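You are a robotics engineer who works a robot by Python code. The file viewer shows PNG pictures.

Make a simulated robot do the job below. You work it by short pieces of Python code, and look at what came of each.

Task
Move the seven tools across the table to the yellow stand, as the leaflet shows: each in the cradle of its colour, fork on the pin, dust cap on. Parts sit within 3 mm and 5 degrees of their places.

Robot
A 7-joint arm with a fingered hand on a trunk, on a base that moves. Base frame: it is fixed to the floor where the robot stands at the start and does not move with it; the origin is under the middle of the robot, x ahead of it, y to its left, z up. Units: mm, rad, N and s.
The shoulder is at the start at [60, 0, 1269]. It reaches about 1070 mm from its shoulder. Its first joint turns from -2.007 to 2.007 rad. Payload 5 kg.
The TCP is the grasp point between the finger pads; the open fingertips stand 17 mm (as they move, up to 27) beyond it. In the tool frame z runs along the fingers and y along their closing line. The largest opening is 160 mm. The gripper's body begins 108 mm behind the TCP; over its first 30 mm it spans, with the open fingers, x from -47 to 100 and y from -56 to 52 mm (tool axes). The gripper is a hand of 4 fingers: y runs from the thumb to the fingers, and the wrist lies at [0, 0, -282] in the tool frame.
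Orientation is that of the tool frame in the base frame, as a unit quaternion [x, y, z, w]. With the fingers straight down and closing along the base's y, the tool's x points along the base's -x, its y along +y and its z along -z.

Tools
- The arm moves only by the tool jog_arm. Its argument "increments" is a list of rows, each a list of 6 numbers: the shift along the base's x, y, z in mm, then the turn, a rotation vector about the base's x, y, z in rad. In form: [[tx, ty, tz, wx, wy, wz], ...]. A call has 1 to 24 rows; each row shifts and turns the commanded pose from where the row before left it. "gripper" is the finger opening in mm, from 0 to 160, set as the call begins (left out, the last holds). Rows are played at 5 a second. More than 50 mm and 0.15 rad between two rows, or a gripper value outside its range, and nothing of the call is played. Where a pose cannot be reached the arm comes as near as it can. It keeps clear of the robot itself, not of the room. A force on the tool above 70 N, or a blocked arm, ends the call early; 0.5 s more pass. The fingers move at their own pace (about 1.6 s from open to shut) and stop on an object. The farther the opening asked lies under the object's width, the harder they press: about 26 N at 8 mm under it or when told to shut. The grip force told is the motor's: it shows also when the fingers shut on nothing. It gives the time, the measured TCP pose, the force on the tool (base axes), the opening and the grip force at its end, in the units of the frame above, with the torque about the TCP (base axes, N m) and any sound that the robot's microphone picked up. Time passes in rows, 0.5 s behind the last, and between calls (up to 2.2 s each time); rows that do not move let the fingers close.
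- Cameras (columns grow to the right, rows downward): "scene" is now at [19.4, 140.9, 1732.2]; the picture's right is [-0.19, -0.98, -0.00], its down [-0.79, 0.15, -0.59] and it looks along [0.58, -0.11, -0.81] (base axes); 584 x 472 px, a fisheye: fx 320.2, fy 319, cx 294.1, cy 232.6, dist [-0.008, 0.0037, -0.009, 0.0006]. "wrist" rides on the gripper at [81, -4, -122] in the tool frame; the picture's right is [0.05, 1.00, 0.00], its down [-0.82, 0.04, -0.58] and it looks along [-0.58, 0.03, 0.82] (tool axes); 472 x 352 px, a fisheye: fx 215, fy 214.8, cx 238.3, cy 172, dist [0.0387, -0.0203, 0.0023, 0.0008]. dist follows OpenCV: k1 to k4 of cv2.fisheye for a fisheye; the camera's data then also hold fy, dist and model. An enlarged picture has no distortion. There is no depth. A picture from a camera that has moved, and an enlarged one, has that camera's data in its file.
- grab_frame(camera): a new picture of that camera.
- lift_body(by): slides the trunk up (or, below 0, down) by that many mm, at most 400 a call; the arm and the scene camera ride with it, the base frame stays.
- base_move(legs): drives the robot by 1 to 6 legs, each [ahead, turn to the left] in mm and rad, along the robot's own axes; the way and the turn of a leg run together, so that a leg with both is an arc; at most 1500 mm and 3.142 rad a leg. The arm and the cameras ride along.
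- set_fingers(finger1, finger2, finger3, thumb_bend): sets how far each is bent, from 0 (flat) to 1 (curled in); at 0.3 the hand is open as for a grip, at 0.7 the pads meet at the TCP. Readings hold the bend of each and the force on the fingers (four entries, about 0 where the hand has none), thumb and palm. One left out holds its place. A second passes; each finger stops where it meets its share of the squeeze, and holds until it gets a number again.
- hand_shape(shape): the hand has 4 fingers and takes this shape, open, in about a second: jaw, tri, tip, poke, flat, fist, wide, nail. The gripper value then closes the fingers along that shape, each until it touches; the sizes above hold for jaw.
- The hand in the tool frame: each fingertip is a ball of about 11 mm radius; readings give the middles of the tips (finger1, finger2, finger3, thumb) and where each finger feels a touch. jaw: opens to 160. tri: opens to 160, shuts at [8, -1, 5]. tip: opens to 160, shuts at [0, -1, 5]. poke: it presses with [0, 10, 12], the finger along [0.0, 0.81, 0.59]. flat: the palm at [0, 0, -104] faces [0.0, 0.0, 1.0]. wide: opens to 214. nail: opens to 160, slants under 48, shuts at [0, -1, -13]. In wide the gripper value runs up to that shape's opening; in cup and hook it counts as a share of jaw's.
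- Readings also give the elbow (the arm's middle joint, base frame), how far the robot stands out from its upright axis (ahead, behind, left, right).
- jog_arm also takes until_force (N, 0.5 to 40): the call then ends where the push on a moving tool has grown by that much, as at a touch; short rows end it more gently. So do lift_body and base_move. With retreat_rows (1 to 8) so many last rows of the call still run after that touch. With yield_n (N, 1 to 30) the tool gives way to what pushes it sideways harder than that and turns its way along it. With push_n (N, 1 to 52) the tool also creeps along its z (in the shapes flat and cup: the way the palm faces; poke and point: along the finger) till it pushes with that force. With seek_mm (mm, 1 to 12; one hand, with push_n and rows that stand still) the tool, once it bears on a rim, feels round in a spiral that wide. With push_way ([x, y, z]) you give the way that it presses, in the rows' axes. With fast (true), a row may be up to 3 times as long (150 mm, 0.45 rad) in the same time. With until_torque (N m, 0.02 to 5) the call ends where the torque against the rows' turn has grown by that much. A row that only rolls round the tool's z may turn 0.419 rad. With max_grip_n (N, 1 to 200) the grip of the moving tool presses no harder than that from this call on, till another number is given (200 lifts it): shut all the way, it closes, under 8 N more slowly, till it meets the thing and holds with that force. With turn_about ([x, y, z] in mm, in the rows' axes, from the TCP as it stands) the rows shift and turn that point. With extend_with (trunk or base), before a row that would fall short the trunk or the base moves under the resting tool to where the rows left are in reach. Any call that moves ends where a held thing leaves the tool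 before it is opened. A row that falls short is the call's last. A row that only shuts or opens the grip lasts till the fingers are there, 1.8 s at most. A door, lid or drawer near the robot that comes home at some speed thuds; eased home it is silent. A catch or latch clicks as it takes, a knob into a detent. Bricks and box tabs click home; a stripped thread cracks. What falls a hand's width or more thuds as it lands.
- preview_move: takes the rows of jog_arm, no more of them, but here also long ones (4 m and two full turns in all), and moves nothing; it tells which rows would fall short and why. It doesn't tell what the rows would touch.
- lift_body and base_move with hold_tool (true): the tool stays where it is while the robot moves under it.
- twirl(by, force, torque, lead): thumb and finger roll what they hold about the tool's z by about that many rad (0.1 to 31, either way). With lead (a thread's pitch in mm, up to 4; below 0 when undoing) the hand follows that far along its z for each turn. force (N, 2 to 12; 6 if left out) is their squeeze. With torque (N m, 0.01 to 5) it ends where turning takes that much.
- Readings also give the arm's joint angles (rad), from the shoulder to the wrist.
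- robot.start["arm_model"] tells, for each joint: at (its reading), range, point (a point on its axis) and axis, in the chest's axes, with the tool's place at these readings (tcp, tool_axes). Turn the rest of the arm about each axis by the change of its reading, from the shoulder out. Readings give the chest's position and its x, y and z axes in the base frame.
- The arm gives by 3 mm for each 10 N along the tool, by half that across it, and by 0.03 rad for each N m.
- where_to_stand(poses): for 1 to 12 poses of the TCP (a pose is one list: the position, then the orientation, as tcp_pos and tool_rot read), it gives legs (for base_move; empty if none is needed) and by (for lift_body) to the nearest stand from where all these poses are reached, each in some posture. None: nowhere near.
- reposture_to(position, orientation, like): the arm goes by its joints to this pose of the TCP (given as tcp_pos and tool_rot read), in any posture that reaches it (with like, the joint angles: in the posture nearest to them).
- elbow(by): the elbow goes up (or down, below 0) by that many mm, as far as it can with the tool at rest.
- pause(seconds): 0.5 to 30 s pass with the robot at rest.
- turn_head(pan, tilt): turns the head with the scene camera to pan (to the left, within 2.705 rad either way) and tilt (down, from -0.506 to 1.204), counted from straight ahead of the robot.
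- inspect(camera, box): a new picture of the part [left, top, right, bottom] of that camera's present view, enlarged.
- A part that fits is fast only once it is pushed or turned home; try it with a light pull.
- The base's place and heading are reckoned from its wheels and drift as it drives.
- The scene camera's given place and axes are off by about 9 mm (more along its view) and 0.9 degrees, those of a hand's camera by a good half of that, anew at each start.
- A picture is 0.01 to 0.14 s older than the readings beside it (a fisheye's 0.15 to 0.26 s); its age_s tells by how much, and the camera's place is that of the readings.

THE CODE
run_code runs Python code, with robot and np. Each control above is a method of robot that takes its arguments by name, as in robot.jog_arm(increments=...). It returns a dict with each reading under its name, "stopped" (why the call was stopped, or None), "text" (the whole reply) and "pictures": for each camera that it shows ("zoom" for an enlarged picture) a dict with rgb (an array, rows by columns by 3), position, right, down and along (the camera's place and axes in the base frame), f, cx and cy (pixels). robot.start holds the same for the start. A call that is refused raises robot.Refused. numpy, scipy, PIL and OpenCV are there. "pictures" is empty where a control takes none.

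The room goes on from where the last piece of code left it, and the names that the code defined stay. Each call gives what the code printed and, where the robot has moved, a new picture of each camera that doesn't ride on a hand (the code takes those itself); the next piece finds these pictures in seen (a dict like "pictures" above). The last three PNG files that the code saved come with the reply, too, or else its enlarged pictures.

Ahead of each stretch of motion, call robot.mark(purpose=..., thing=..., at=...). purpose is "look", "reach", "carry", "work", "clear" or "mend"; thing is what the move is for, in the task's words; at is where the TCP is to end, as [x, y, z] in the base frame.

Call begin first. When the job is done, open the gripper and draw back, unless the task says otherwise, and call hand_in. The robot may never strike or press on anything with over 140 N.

Request:
begin()

```text
The code runs in /workdir/runs/start0.
t: 0.0
tcp_pos: [231.3, -437.4, 1116.0]
tool_rot: [0.0, 1.0, 0.0, 0.0]
force: [0.1, -0.3, 0.0]
ft_torque: [0.0, 0.0, 0.02]
finger_gap: 160.2
grip_force: 0.1
shape: jaw
bend: [0.3, 0.3, 0.3, 0.3]
finger forces: [0.0, 0.0, 0.0, 0.1, 0.1, 0.0]
fingertips: [[29.6, 89.6, 7.2], [0.0, 89.9, 6.7], [-30.0, 90.7, 7.2], [-0.1, -92.2, 3.8]]
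joint angles: [0.243, 0.6, -1.194, 1.998, 0.342, 1.185, 2.625]
elbow: [275.9, -90.7, 1580.4]
trunk travel left (down, up): [-878.0, 112.0]
robot x, y, heading: [0.9, 2.5, -0.003]
stands out: [353.0, 302.0, 345.0, 547.0]
chest position: [0.5, -0.7, 1267.4]
chest axes: [[1.0, 0.0, 0.0], [0.0, 1.0, 0.0001], [0.0, -0.0001, 1.0]]
head pan, tilt: [-0.194, 0.939]
at 0 s; pictures: scene
```

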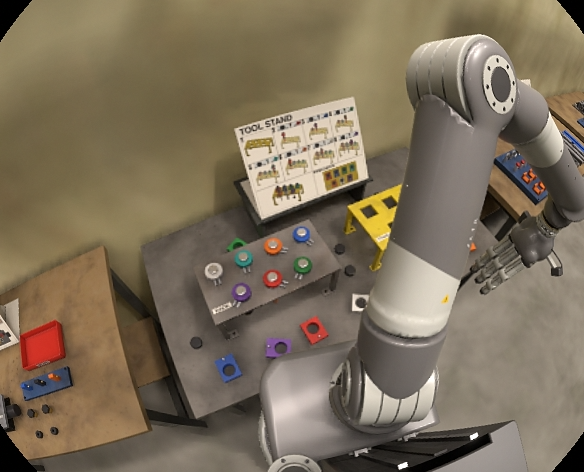

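```python
print(robot.start.keys())
for k,v in robot.start.items():
    if k not in('pictures','text'): print(k,v)
p=robot.start['pictures']['scene']; print({k:v for k,v in p.items() if k!='rgb'})
r=robot.inspect(camera='scene',box=[230,90,380,225])
print(r['text'])
print({k:v for k,v in r['pictures']['zoom'].items() if k!='rgb'}, r['pictures']['zoom']['rgb'].shape)
```

```text
dict_keys(['stopped', 'text', 't', 'tcp_pos', 'tool_rot', 'force', 'ft_torque', 'finger_gap', 'grip_force', 'shape', 'bend', 'finger forces', 'fingertips', 'joint angles', 'elbow', 'trunk travel left (down, up)', 'robot x, y, heading', 'stands out', 'chest position', 'chest axes', 'head pan, tilt', 'pictures', 'arm_model'])
stopped None
t 0.0
tcp_pos [231.3, -437.4, 1116.0]
tool_rot [0.0, 1.0, 0.0, 0.0]
force [0.1, -0.3, 0.0]
ft_torque [0.0, 0.0, 0.02]
finger_gap 160.2
grip_force 0.1
shape jaw
bend [0.3, 0.3, 0.3, 0.3]
finger forces [0.0, 0.0, 0.0, 0.1, 0.1, 0.0]
fingertips [[29.6, 89.6, 7.2], [0.0, 89.9, 6.7], [-30.0, 90.7, 7.2], [-0.1, -92.2, 3.8]]
joint angles [0.243, 0.6, -1.194, 1.998, 0.342, 1.185, 2.625]
elbow [275.9, -90.7, 1580.4]
trunk travel left (down, up) [-878.0, 112.0]
robot x, y, heading [0.9, 2.5, -0.003]
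stands out [353.0, 302.0, 345.0, 547.0]
chest position [0.5, -0.7, 1267.4]
chest axes [[1.0, 0.0, 0.0], [0.0, 1.0, 0.0001], [0.0, -0.0001, 1.0]]
head pan, tilt [-0.194, 0.939]
arm_model {'at': [0.24243, 0.60022, -1.19311, 1.9984, 0.34296, 1.18595, 2.62567], 'range': [[-1.95477, 1.95477], [-0.31416, 2.70526], [-2.56563, 2.56563], [0.03491, 2.56563], [-2.86234, 2.86234], [-2.86234, 2.86234], [-3.00197, 3.00197]], 'point': [[60.0, 0.1, -99.9], [60.0, 0.1, 0.1], [123.6, -15.6, 95.9], [274.9, -90.9, 311.1], [275.5, -216.4, 270.5], [232.4, -438.6, 128.4], [232.3, -438.6, 58.4]], 'axis': [[0.0, -0.0001, -1.0], [0.24, 0.9708, -0.0001], [0.5482, -0.1355, 0.8253], [0.8332, 0.1739, -0.5249], [-0.1614, -0.8314, -0.5317], [0.7527, -0.4277, -0.5005], [-0.0004, 0.0001, -1.0]], 'slides': [False, False, False, False, False, False, False], 'tcp': [232.2, -438.6, -153.3], 'tool_axes': [[-1.0, 0.0006, 0.0004], [0.0006, 1.0, 0.0001], [-0.0004, 0.0001, -1.0]]}
{'position': array([  19.4,  140.9, 1732.2]), 'right': array([-1.921e-01, -9.814e-01, -1.000e-04]), 'down': array([-0.7918,  0.155 , -0.5907]), 'along': array([ 0.5797, -0.1134, -0.8069]), 'f': 320.2, 'cx': 294.1, 'cy': 232.6, 'fy': 319.0, 'dist': array([-0.008 ,  0.0037, -0.009 ,  0.0006]), 'model': 'fisheye', 'age_s': 0.242}
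3.54 times; it has an f, cx and cy of its own
{'position': array([  19.4,  140.9, 1732.2]), 'right': array([-1.921e-01, -9.814e-01, -1.000e-04]), 'down': array([-0.7918,  0.155 , -0.5907]), 'along': array([ 0.5797, -0.1134, -0.8069]), 'f': 1134.7, 'cx': 247.7, 'cy': 585.3, 'age_s': 0.242} (584, 584, 3)
at 0 s; pictures: 002_zoom.png
```

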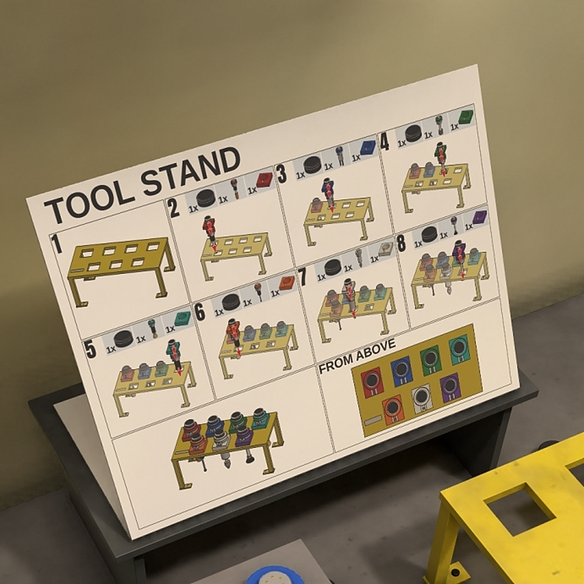

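```python
from PIL import Image
def Z(box,cam='scene',name=None,up=1.0):
    r=robot.inspect(camera=cam,box=[int(b) for b in box])
    p=r['pictures']['zoom']
    if name:
        im=Image.fromarray(p['rgb'])
        if up!=1: im=im.resize((int(im.width*up),int(im.height*up)),Image.LANCZOS)
        im.save(name)
    return p
Z([235,110,310,185],name='a.png',up=1.8)
Z([295,100,370,175],name='b.png',up=1.8)
Z([300,150,370,205],name='c.png',up=1.8)
```

```text
at 0 s; pictures: a.png, b.png, c.png
```

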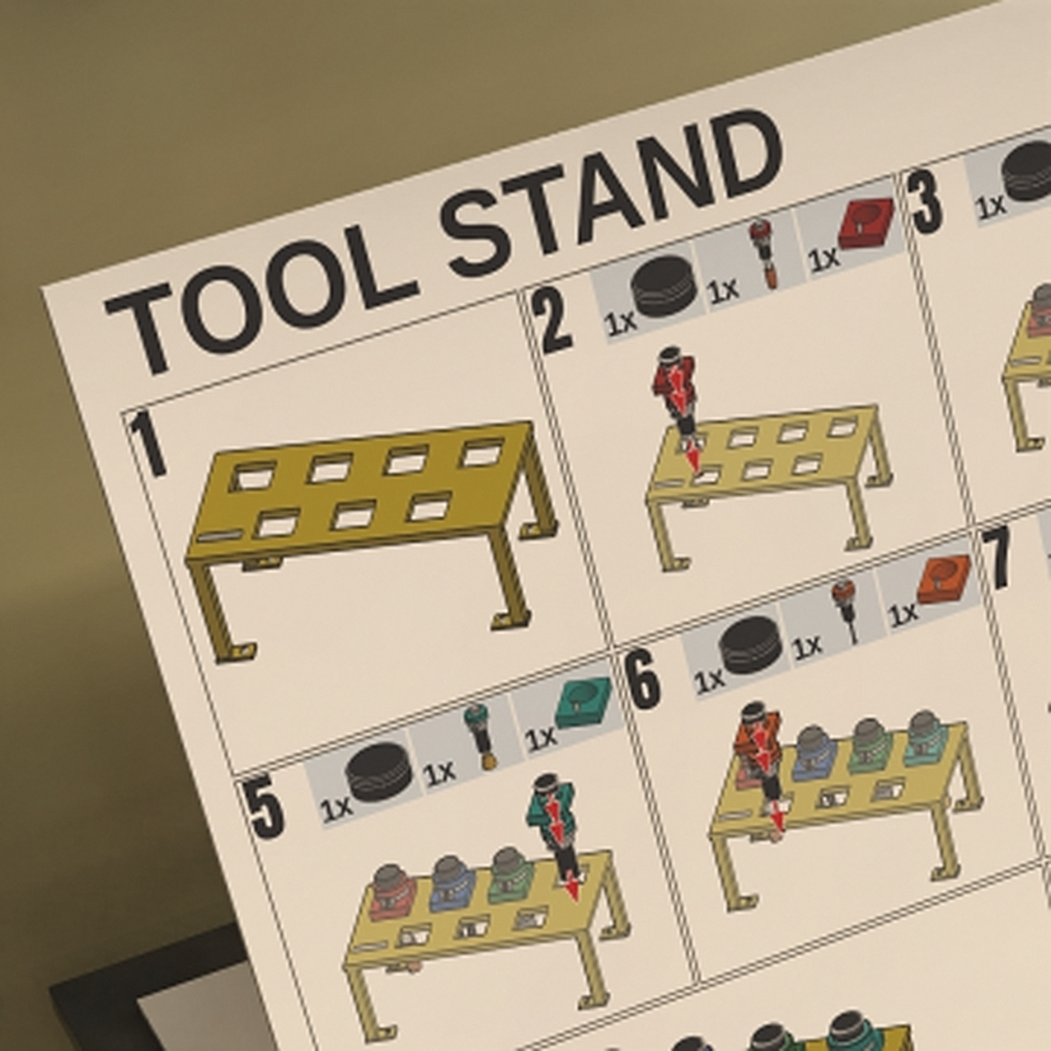

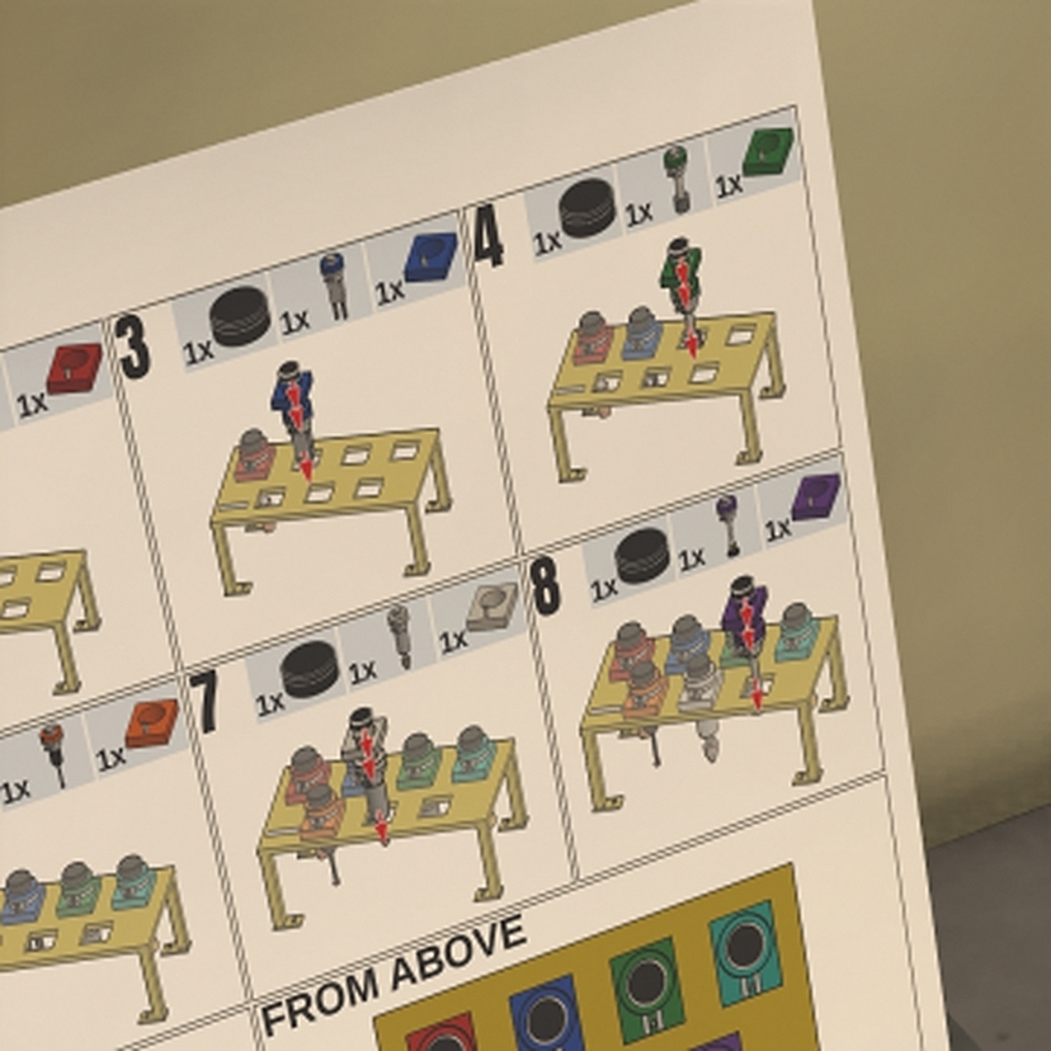

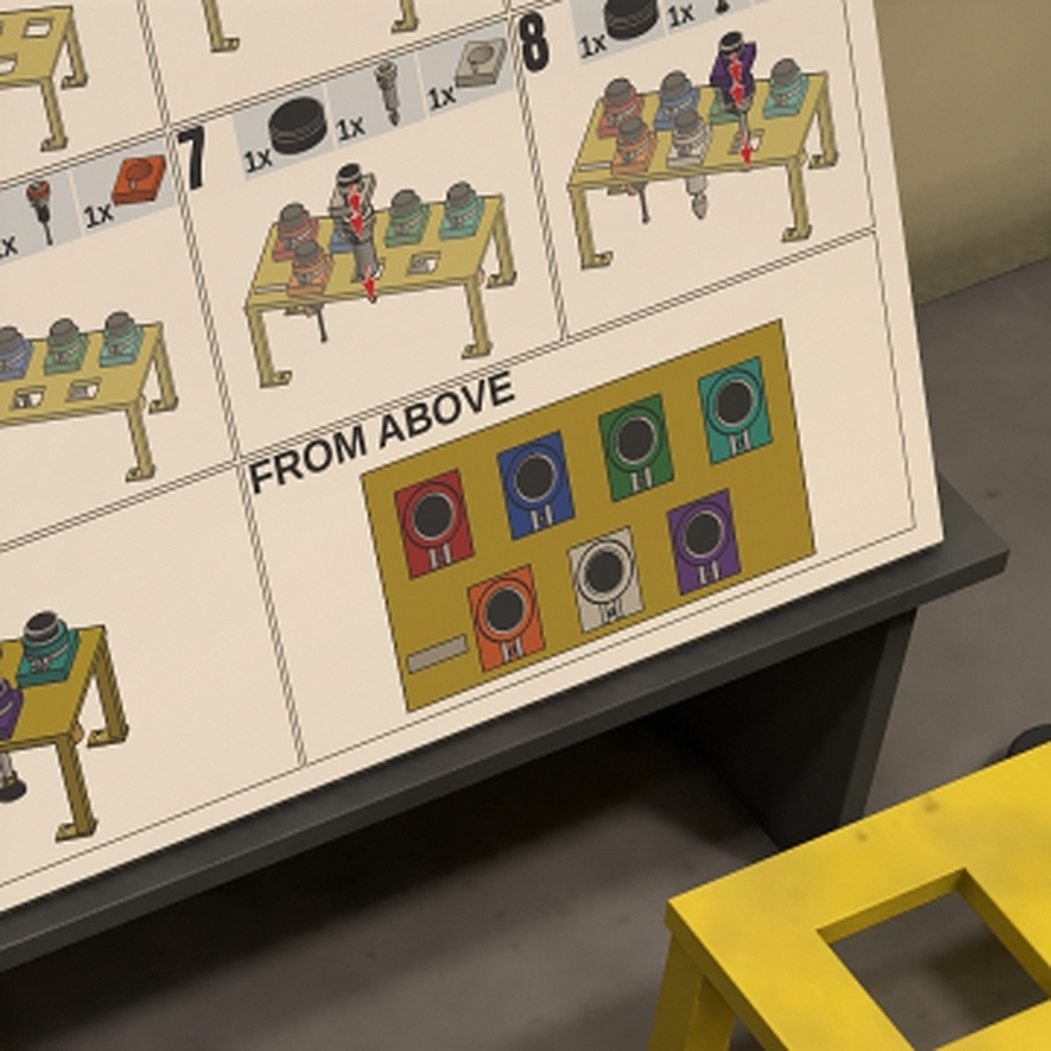

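```python
Z([185,210,345,345],name='a.png',up=1.8)
Z([180,290,380,410],name='b.png',up=1.8)
Z([325,170,420,320],name='c.png',up=1.8)
```

```text
at 0 s; pictures: a.png, b.png, c.png
```

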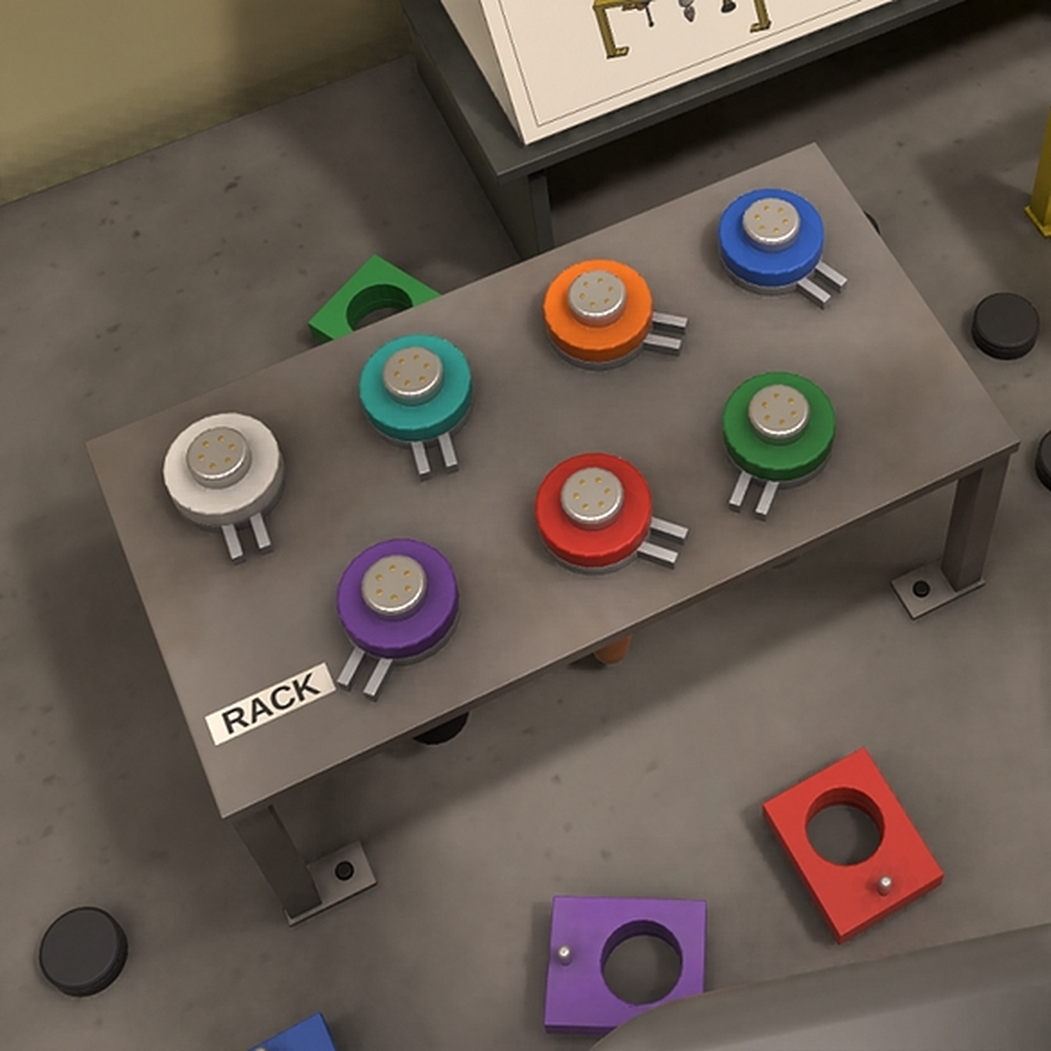

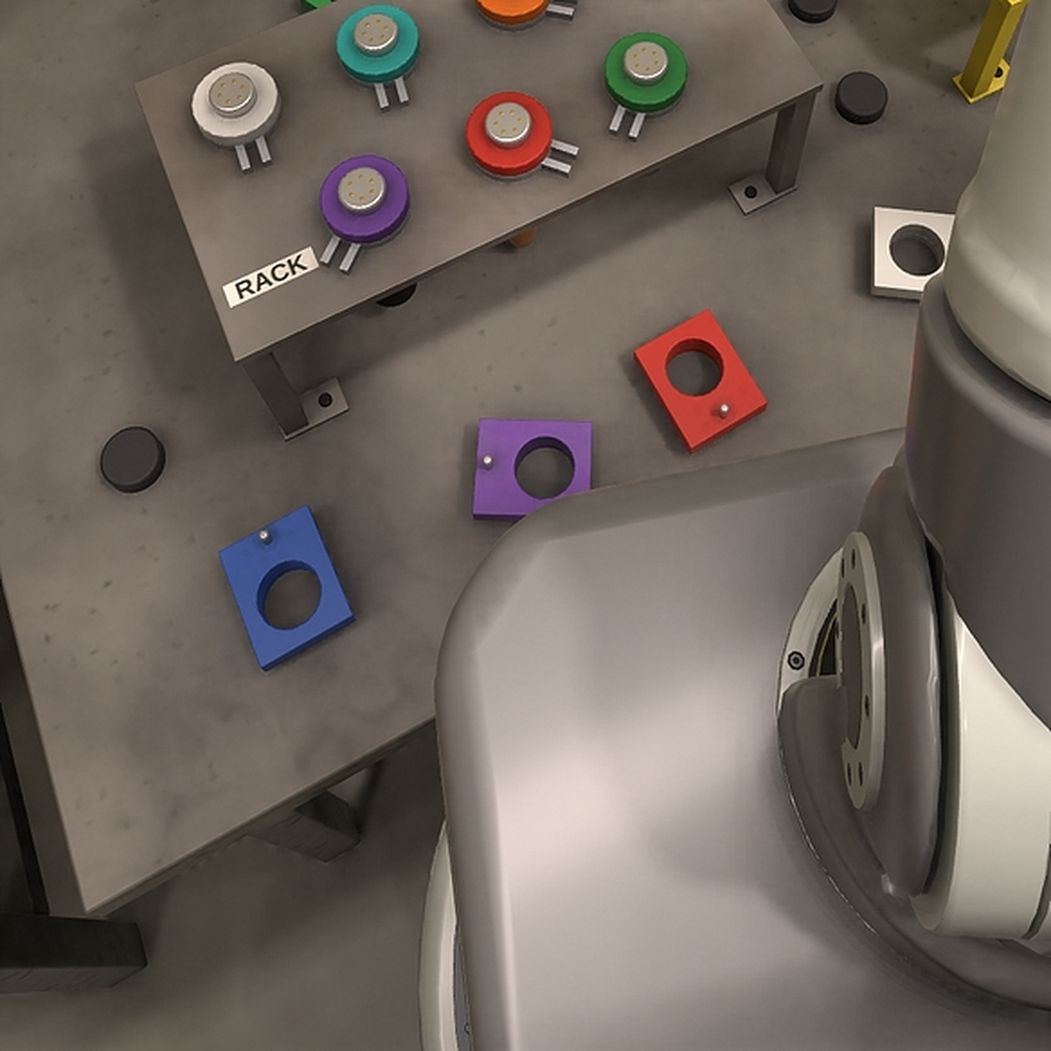

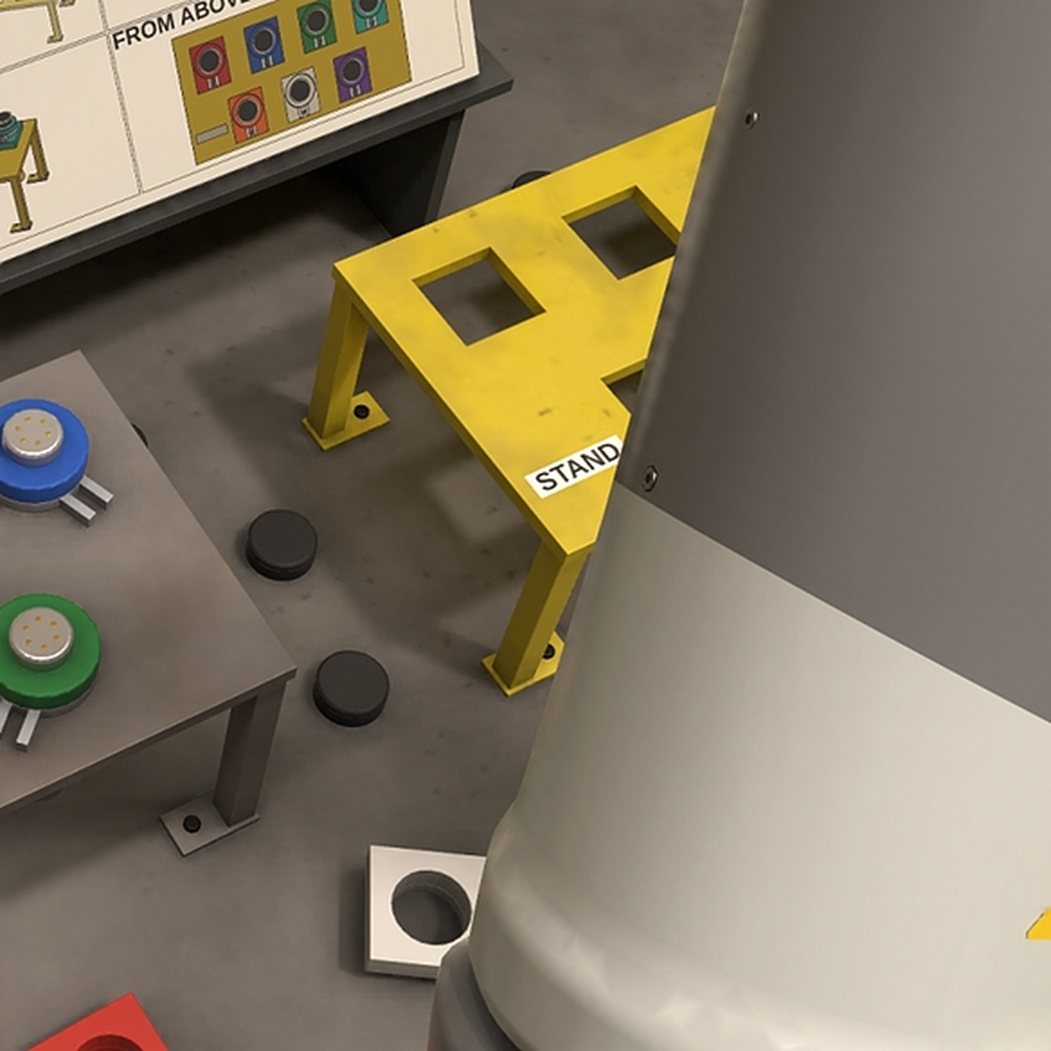

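```python
r=robot.grab_frame(camera='wrist'); p=r['pictures']['wrist']
print({k:v for k,v in p.items() if k!='rgb'})
Image.fromarray(p['rgb']).resize((944*1,704),Image.LANCZOS).save('a.png')
Z([262,168,312,212],name='b.png',up=1.8)
Z([440,180,584,320],name='c.png',up=1.6)
```

```text
{'position': array([ 151.1, -442. , 1237.1]), 'right': array([-5.070e-02,  9.987e-01, -6.000e-04]), 'down': array([0.8151, 0.0418, 0.5778]), 'along': array([ 0.5771,  0.0288, -0.8162]), 'f': 215.0, 'cx': 238.3, 'cy': 172.0, 'fy': 214.8, 'dist': array([ 0.0387, -0.0203,  0.0023,  0.0008]), 'model': 'fisheye', 'age_s': 0.219}
at 0 s; pictures: a.png, b.png, c.png
```

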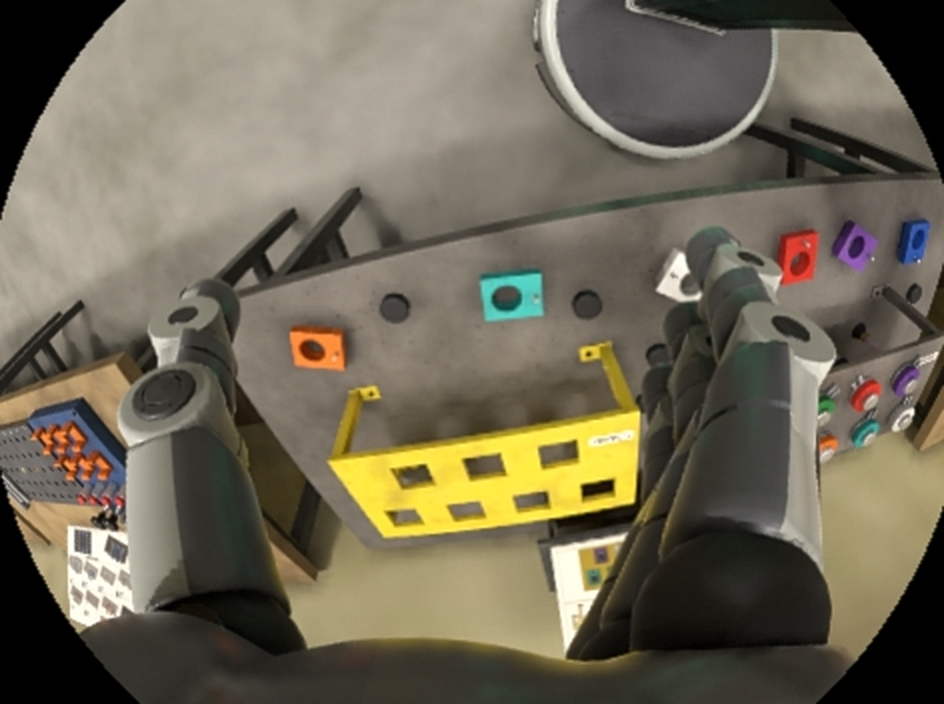

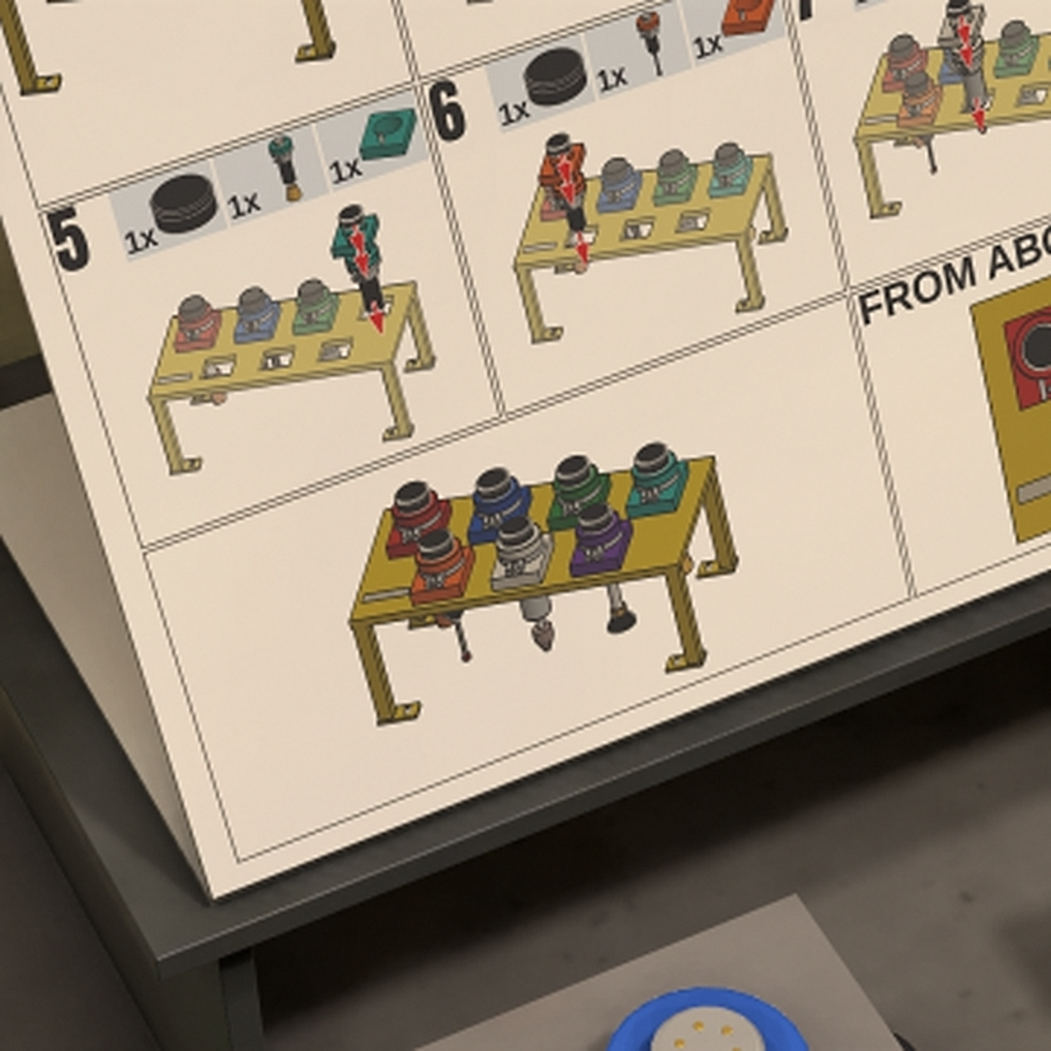

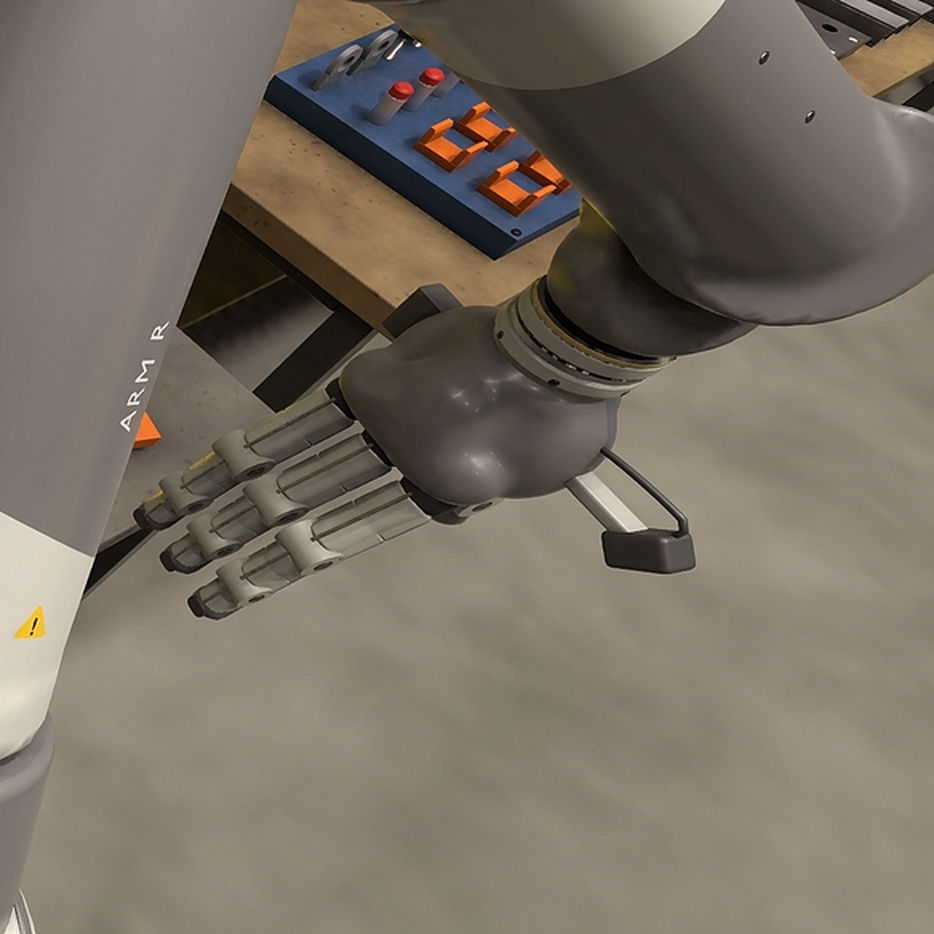

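```python
src = r'''
import numpy as np, cv2, pickle
from PIL import Image, ImageDraw
from scipy.spatial.transform import Rotation as Rot
from scipy.optimize import least_squares
np.set_printoptions(precision=2,suppress=True,linewidth=160)
def camR(p):
    R=np.array([p['right'],p['down'],p['along']],float).T
    u,s,vt=np.linalg.svd(R); return u@vt
def raycam(p,uv):
    uv=np.atleast_2d(np.array(uv,float))
    x=(uv[:,0]-p['cx'])/p['f']; y=(uv[:,1]-p['cy'])/p.get('fy',p['f'])
    if p.get('model')=='fisheye':
        td=np.hypot(x,y); k=p['dist']; t=td.copy()
        for i in range(12):
            t2=t*t
            t=t-(t*(1+k[0]*t2+k[1]*t2**2+k[2]*t2**3+k[3]*t2**4)-td)/(1+3*k[0]*t2+5*k[1]*t2**2+7*k[2]*t2**3+9*k[3]*t2**4)
        s=np.sin(t)/np.maximum(td,1e-9)
        d=np.c_[x*s,y*s,np.cos(t)]
    else:
        d=np.c_[x,y,np.ones_like(x)]; d/=np.linalg.norm(d,axis=1)[:,None]
    return d
def projcam(p,c):
    if p.get('model')=='fisheye':
        r=np.hypot(c[:,0],c[:,1]); t=np.arctan2(r,c[:,2]); k=p['dist']; t2=t*t
        td=t*(1+k[0]*t2+k[1]*t2**2+k[2]*t2**3+k[3]*t2**4); s=td/np.maximum(r,1e-9)
        x=c[:,0]*s; y=c[:,1]*s
    else:
        z=np.maximum(c[:,2],1e-3); x=c[:,0]/z; y=c[:,1]/z
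    return np.c_[x*p['f']+p['cx'],y*p.get('fy',p['f'])+p['cy']]
CORR={'scene':np.zeros(6),'wrist':np.zeros(6)}
def pose(p,corr=None):
    R=camR(p); o=np.array(p['position'],float)
    c=(corr or CORR).get(p.get('cam'),np.zeros(6))
    o=o+R@c[:3]; R=R@Rot.from_rotvec(c[3:]).as_matrix()
    if 'adj' in p:
        a=p['adj']; o=o+a[:3]; R=Rot.from_rotvec(a[3:]).as_matrix()@R
    return o,R
def ray(p,uv):
    o,R=pose(p); return o,raycam(p,uv)@R.T
def proj(p,X):
    o,R=pose(p); X=np.atleast_2d(np.array(X,float)); return projcam(p,(X-o)@R)
def onz(p,uv,z):
    o,d=ray(p,uv); t=(z-o[2])/d[:,2]; X=o+d*t[:,None]
    return X[0] if np.ndim(uv)==1 else X
def tri(obs):
    A=np.zeros((3,3)); b=np.zeros(3); L=[]
    for p,uv in obs:
        o,d=ray(p,uv); d=d[0]; M=np.eye(3)-np.outer(d,d); A+=M; b+=M@o; L.append((M,o))
    X=np.linalg.solve(A,b); return X,[round(float(np.linalg.norm(M@(X-o))),1) for M,o in L]
def ortho(p,z,xr,yr,res=1.0):
    # top view: up = +x, right = -y
    xs=np.arange(xr[1],xr[0],-res); ys=np.arange(yr[1],yr[0],-res)
    Y,X=np.meshgrid(ys,xs); P=np.c_[X.ravel(),Y.ravel(),np.full(X.size,z)]
    uv=proj(p,P).astype(np.float32).reshape(X.shape+(2,))
    return cv2.remap(p['rgb'],uv[...,0],uv[...,1],cv2.INTER_CUBIC)
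def grid(img,xr,yr,res,step=50):
    im=Image.fromarray(img); d=ImageDraw.Draw(im,'RGBA')
    for x in np.arange(np.ceil(xr[0]/step)*step,xr[1],step):
        v=(xr[1]-x)/res; d.line([(0,v),(im.width,v)],fill=(0,255,255,70)); d.text((2,v),'%d'%x,fill=(255,255,255,255))
    for y in np.arange(np.ceil(yr[0]/step)*step,yr[1],step):
        u=(yr[1]-y)/res; d.line([(u,0),(u,im.height)],fill=(0,255,255,70)); d.text((u+2,2),'%d'%y,fill=(255,255,255,255))
    return im
'''
open('geo.py','w').write(src); exec(src)
PICS=[]
STATE={'r':robot.start}
def keep(p,cam):
    p=dict(p); p['cam']=cam; p['id']=len(PICS)
    r=STATE['r']; p['tcp']=np.array(r['tcp_pos']); p['q']=np.array(r['tool_rot']); p['head']=r['head pan, tilt']; p['base']=r['robot x, y, heading']; p['t']=r['t']
    PICS.append(p); return p
def G(cam):
    r=robot.grab_frame(camera=cam); return keep(r['pictures'][cam],cam)
def Z(box,cam='scene',name=None,up=1.0):
    r=robot.inspect(camera=cam,box=[int(round(b)) for b in box])
    p=keep(r['pictures']['zoom'],cam)
    if name: show(p,name,up)
    return p
def show(p,name,up=1.0):
    im=Image.fromarray(p['rgb'])
    if up!=1: im=im.resize((int(im.width*up),int(im.height*up)),Image.LANCZOS)
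    im.save(name)
s0=G('scene'); w0=G('wrist')
a=Z([150,170,330,290],'wrist','a.png',2); print(a['id'],a['rgb'].shape,a['f'])
b=Z([320,90,472,240],'wrist','b.png',2); print(b['id'],b['rgb'].shape,b['f'])
c=Z([130,100,330,210],'wrist','c.png',2); print(c['id'],c['rgb'].shape,c['f'])
print(robot.grab_frame(camera='wrist').keys())
```

```text
2 (472, 472, 3) 480.3
3 (472, 472, 3) 174.6
4 (472, 472, 3) 455.7
dict_keys(['stopped', 'text', 'taken', 'pictures'])
at 0 s; pictures: a.png, b.png, c.png
```

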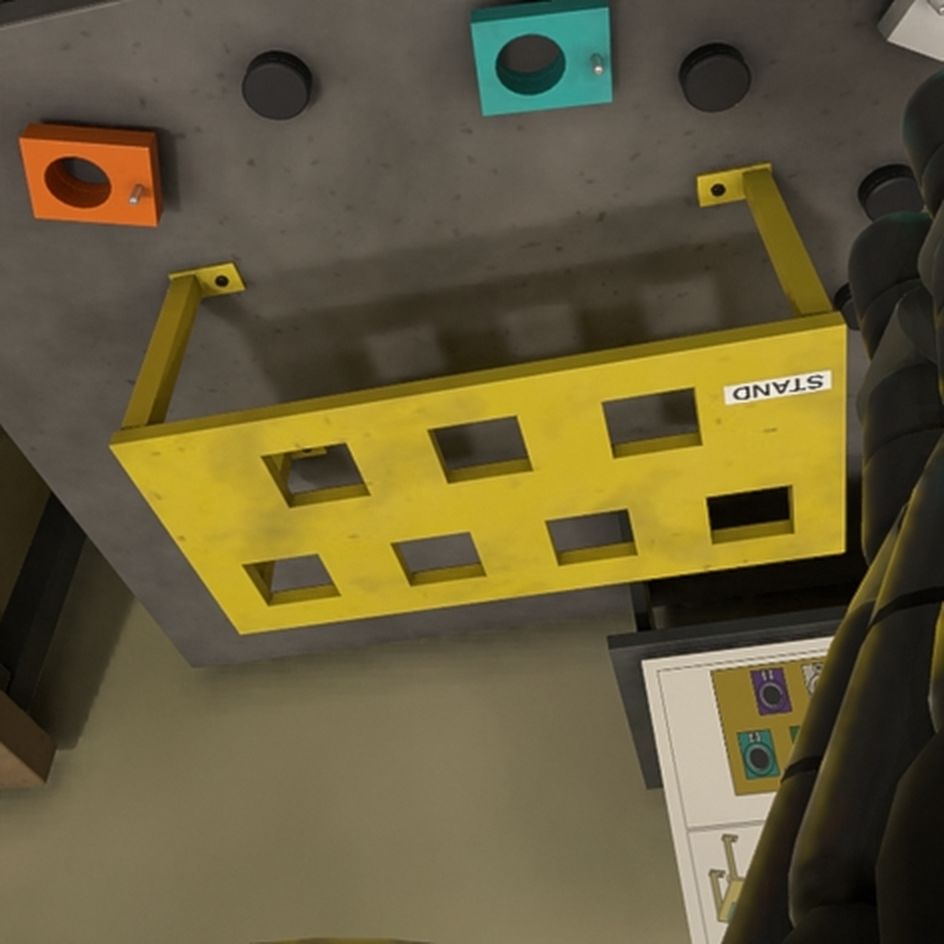

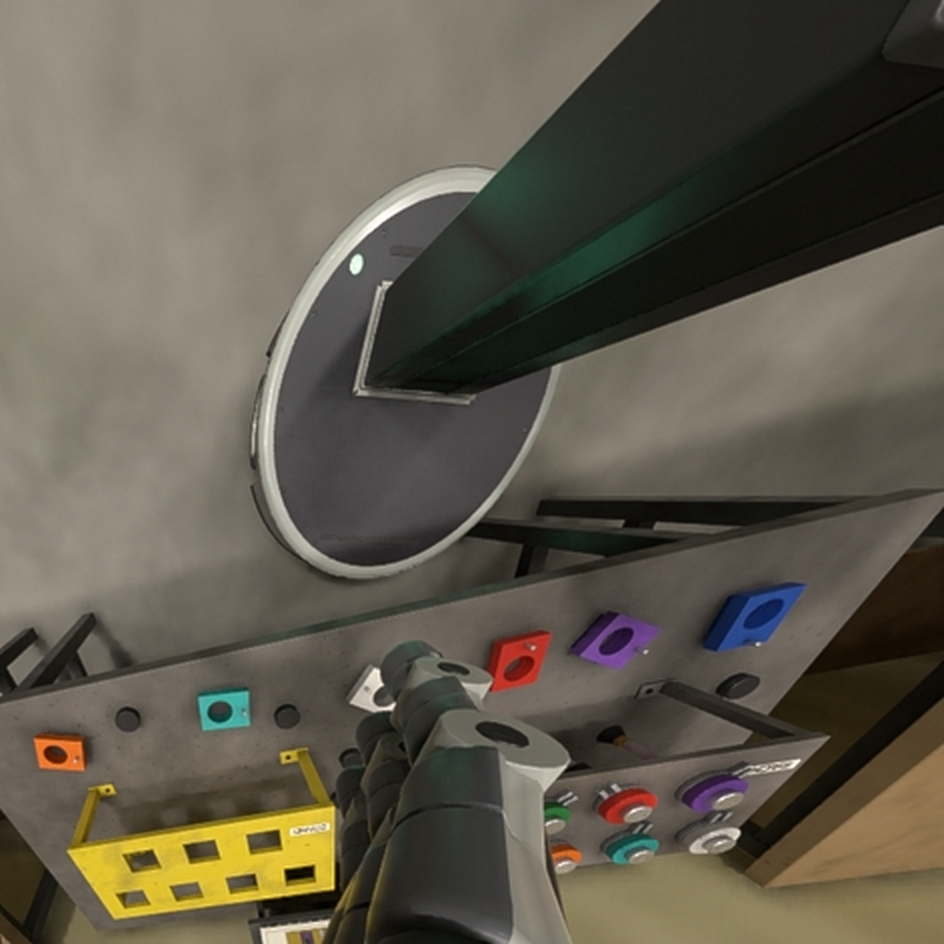

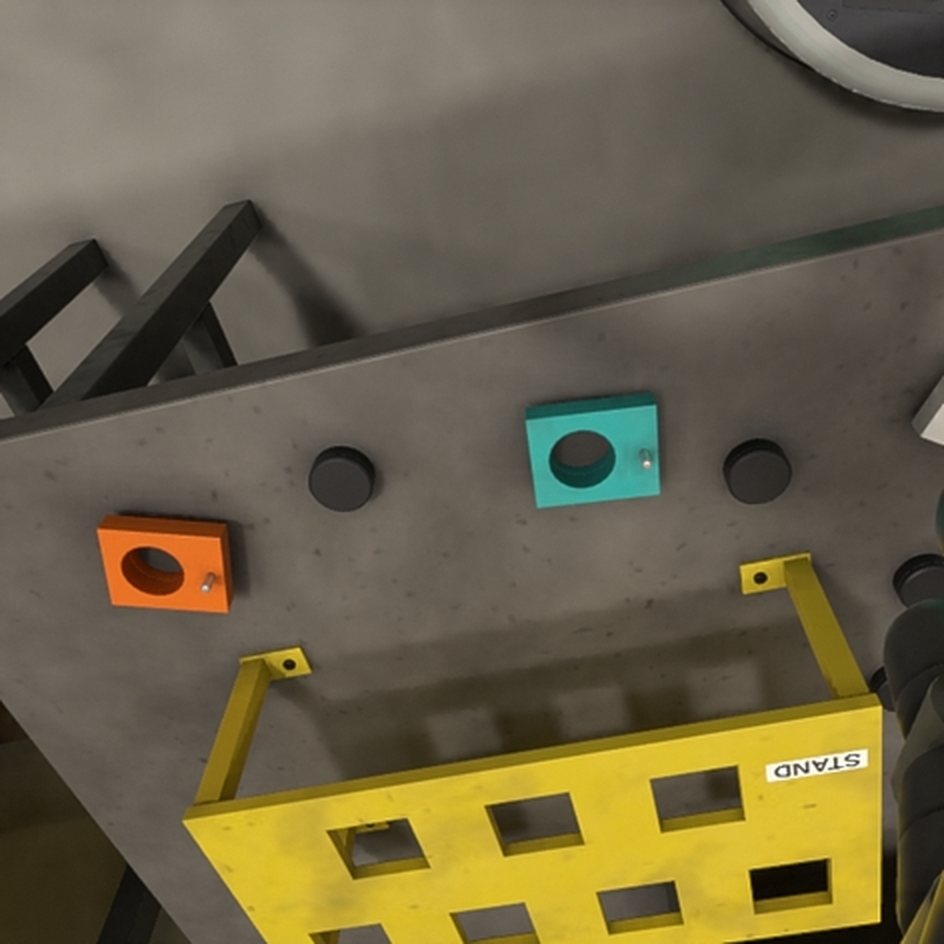

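```python
sc=Z([325,170,420,320]); sa=Z([185,210,345,345]); sb=Z([180,290,380,410])
def u(x,y,k): return ((x+.5)/k-.5,(y+.5)/k-.5)
k=1051/584
for n,o in {'stand far-left':[(sc,u(333,266,k)),(a,u(844,552,2))],
 'stand near-left':[(sc,u(568,556,k)),(a,u(846,323,2))],
 'h1 FL':[(sc,u(412,281,k)),(a,u(794,533,2))],
 'h1 FR':[(sc,u(491,248,k)),(a,u(710,544,2))],
 'h1 NR':[(sc,u(546,311,k)),(a,u(706,497,2))],
 'h1 NL':[(sc,u(468,345,k)),(a,u(792,486,2))],
 'foot':[(sc,u(508,695,k)),(a,u(770,164,2))],
 'bolt':[(sc,u(548,651,k)),(a,u(717,190,2))],
 'rack NL':[(sa,u(224,815,k)),(b,u(829,737,2))],
 'rack bolt':[(sa,u(345,870,k)),(b,u(648,689,2))],
 'purple top':[(sa,u(393,583,k)),(b,u(727,800,2))],
 'red top':[(sa,u(591,495,k)),(b,u(636,813,2))],
 'red pin':[(sa,u(885,883,k)),(b,u(532,647,2))],
 'blue pin':[(sb,u(264,535,k)),(b,u(758,644,2))],
 'table NL':[(sb,u(86,910,k)),(b,u(944,490,2))],
}.items():
    print(n,*tri(o))
```

```text
stand far-left [ 689.67 -178.    889.79] [8.1, 8.1]
stand near-left [ 488.42 -235.09  894.25] [7.6, 7.6]
h1 FL [ 670.07 -215.23  891.14] [8.5, 8.5]
h1 FR [ 685.   -264.18  890.4 ] [8.4, 8.4]
h1 NR [ 635.82 -276.89  892.4 ] [8.6, 8.6]
h1 NL [ 621.2  -229.34  893.49] [8.4, 8.4]
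foot [ 489.67 -236.2   755.  ] [7.8, 7.8]
bolt [ 510.27 -265.57  756.64] [8.0, 8.0]
rack NL [340.   297.07 902.68] [5.8, 5.8]
rack bolt [359.03 267.85 745.64] [8.3, 8.3]
purple top [418.76 213.5  931.13] [7.5, 7.5]
red top [445.21 120.22 931.7 ] [7.5, 7.5]
red pin [290.42   8.   786.37] [6.5, 6.5]
blue pin [271.9  307.48 781.89] [5.8, 5.8]
table NL [100.93 426.89 732.09] [5.3, 5.3]
at 0 s; pictures: 018_zoom.png, 019_zoom.png, 020_zoom.png
```

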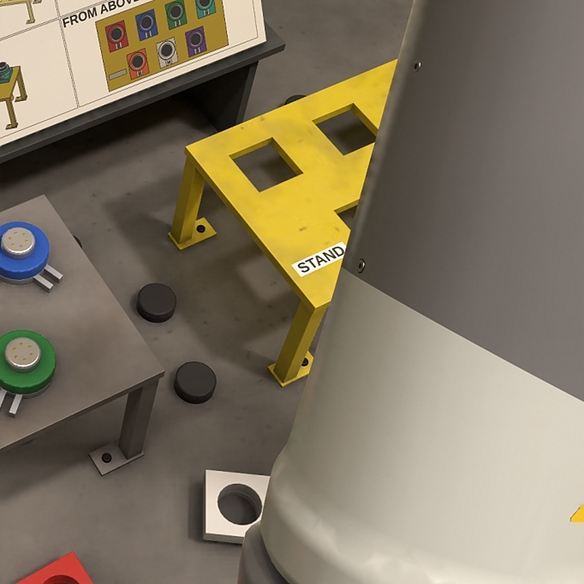

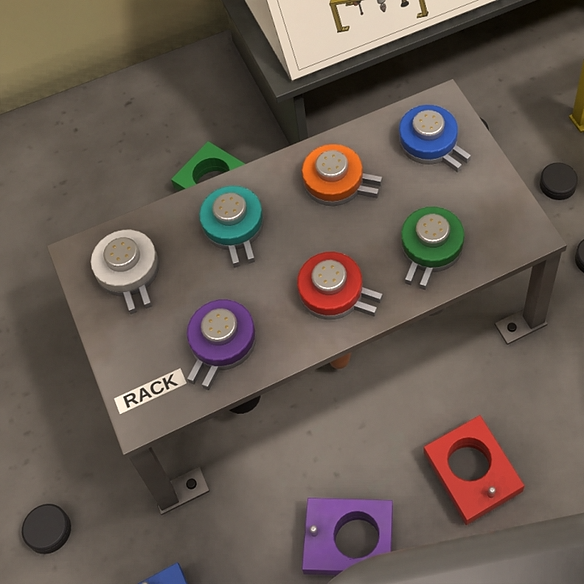

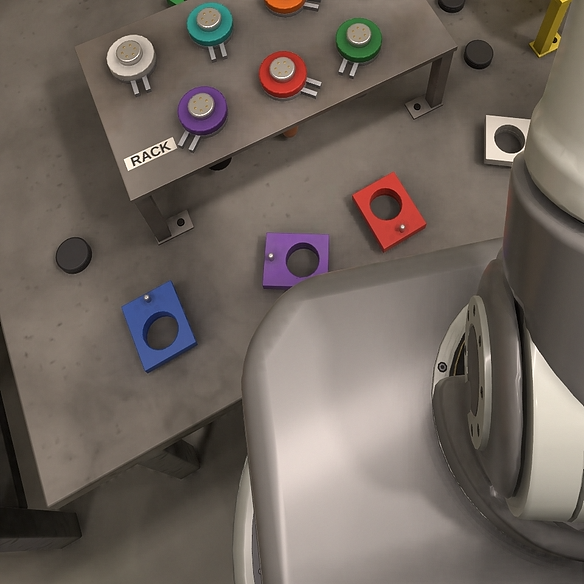

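```python
xr=(50,1050); yr=(-950,500)
grid(ortho(s0,755,xr,yr,1.2),xr,yr,1.2,100).save('a.png')
grid(ortho(w0,755,xr,yr,1.2),xr,yr,1.2,100).save('b.png')
```

```text
at 0 s; pictures: a.png, b.png
```

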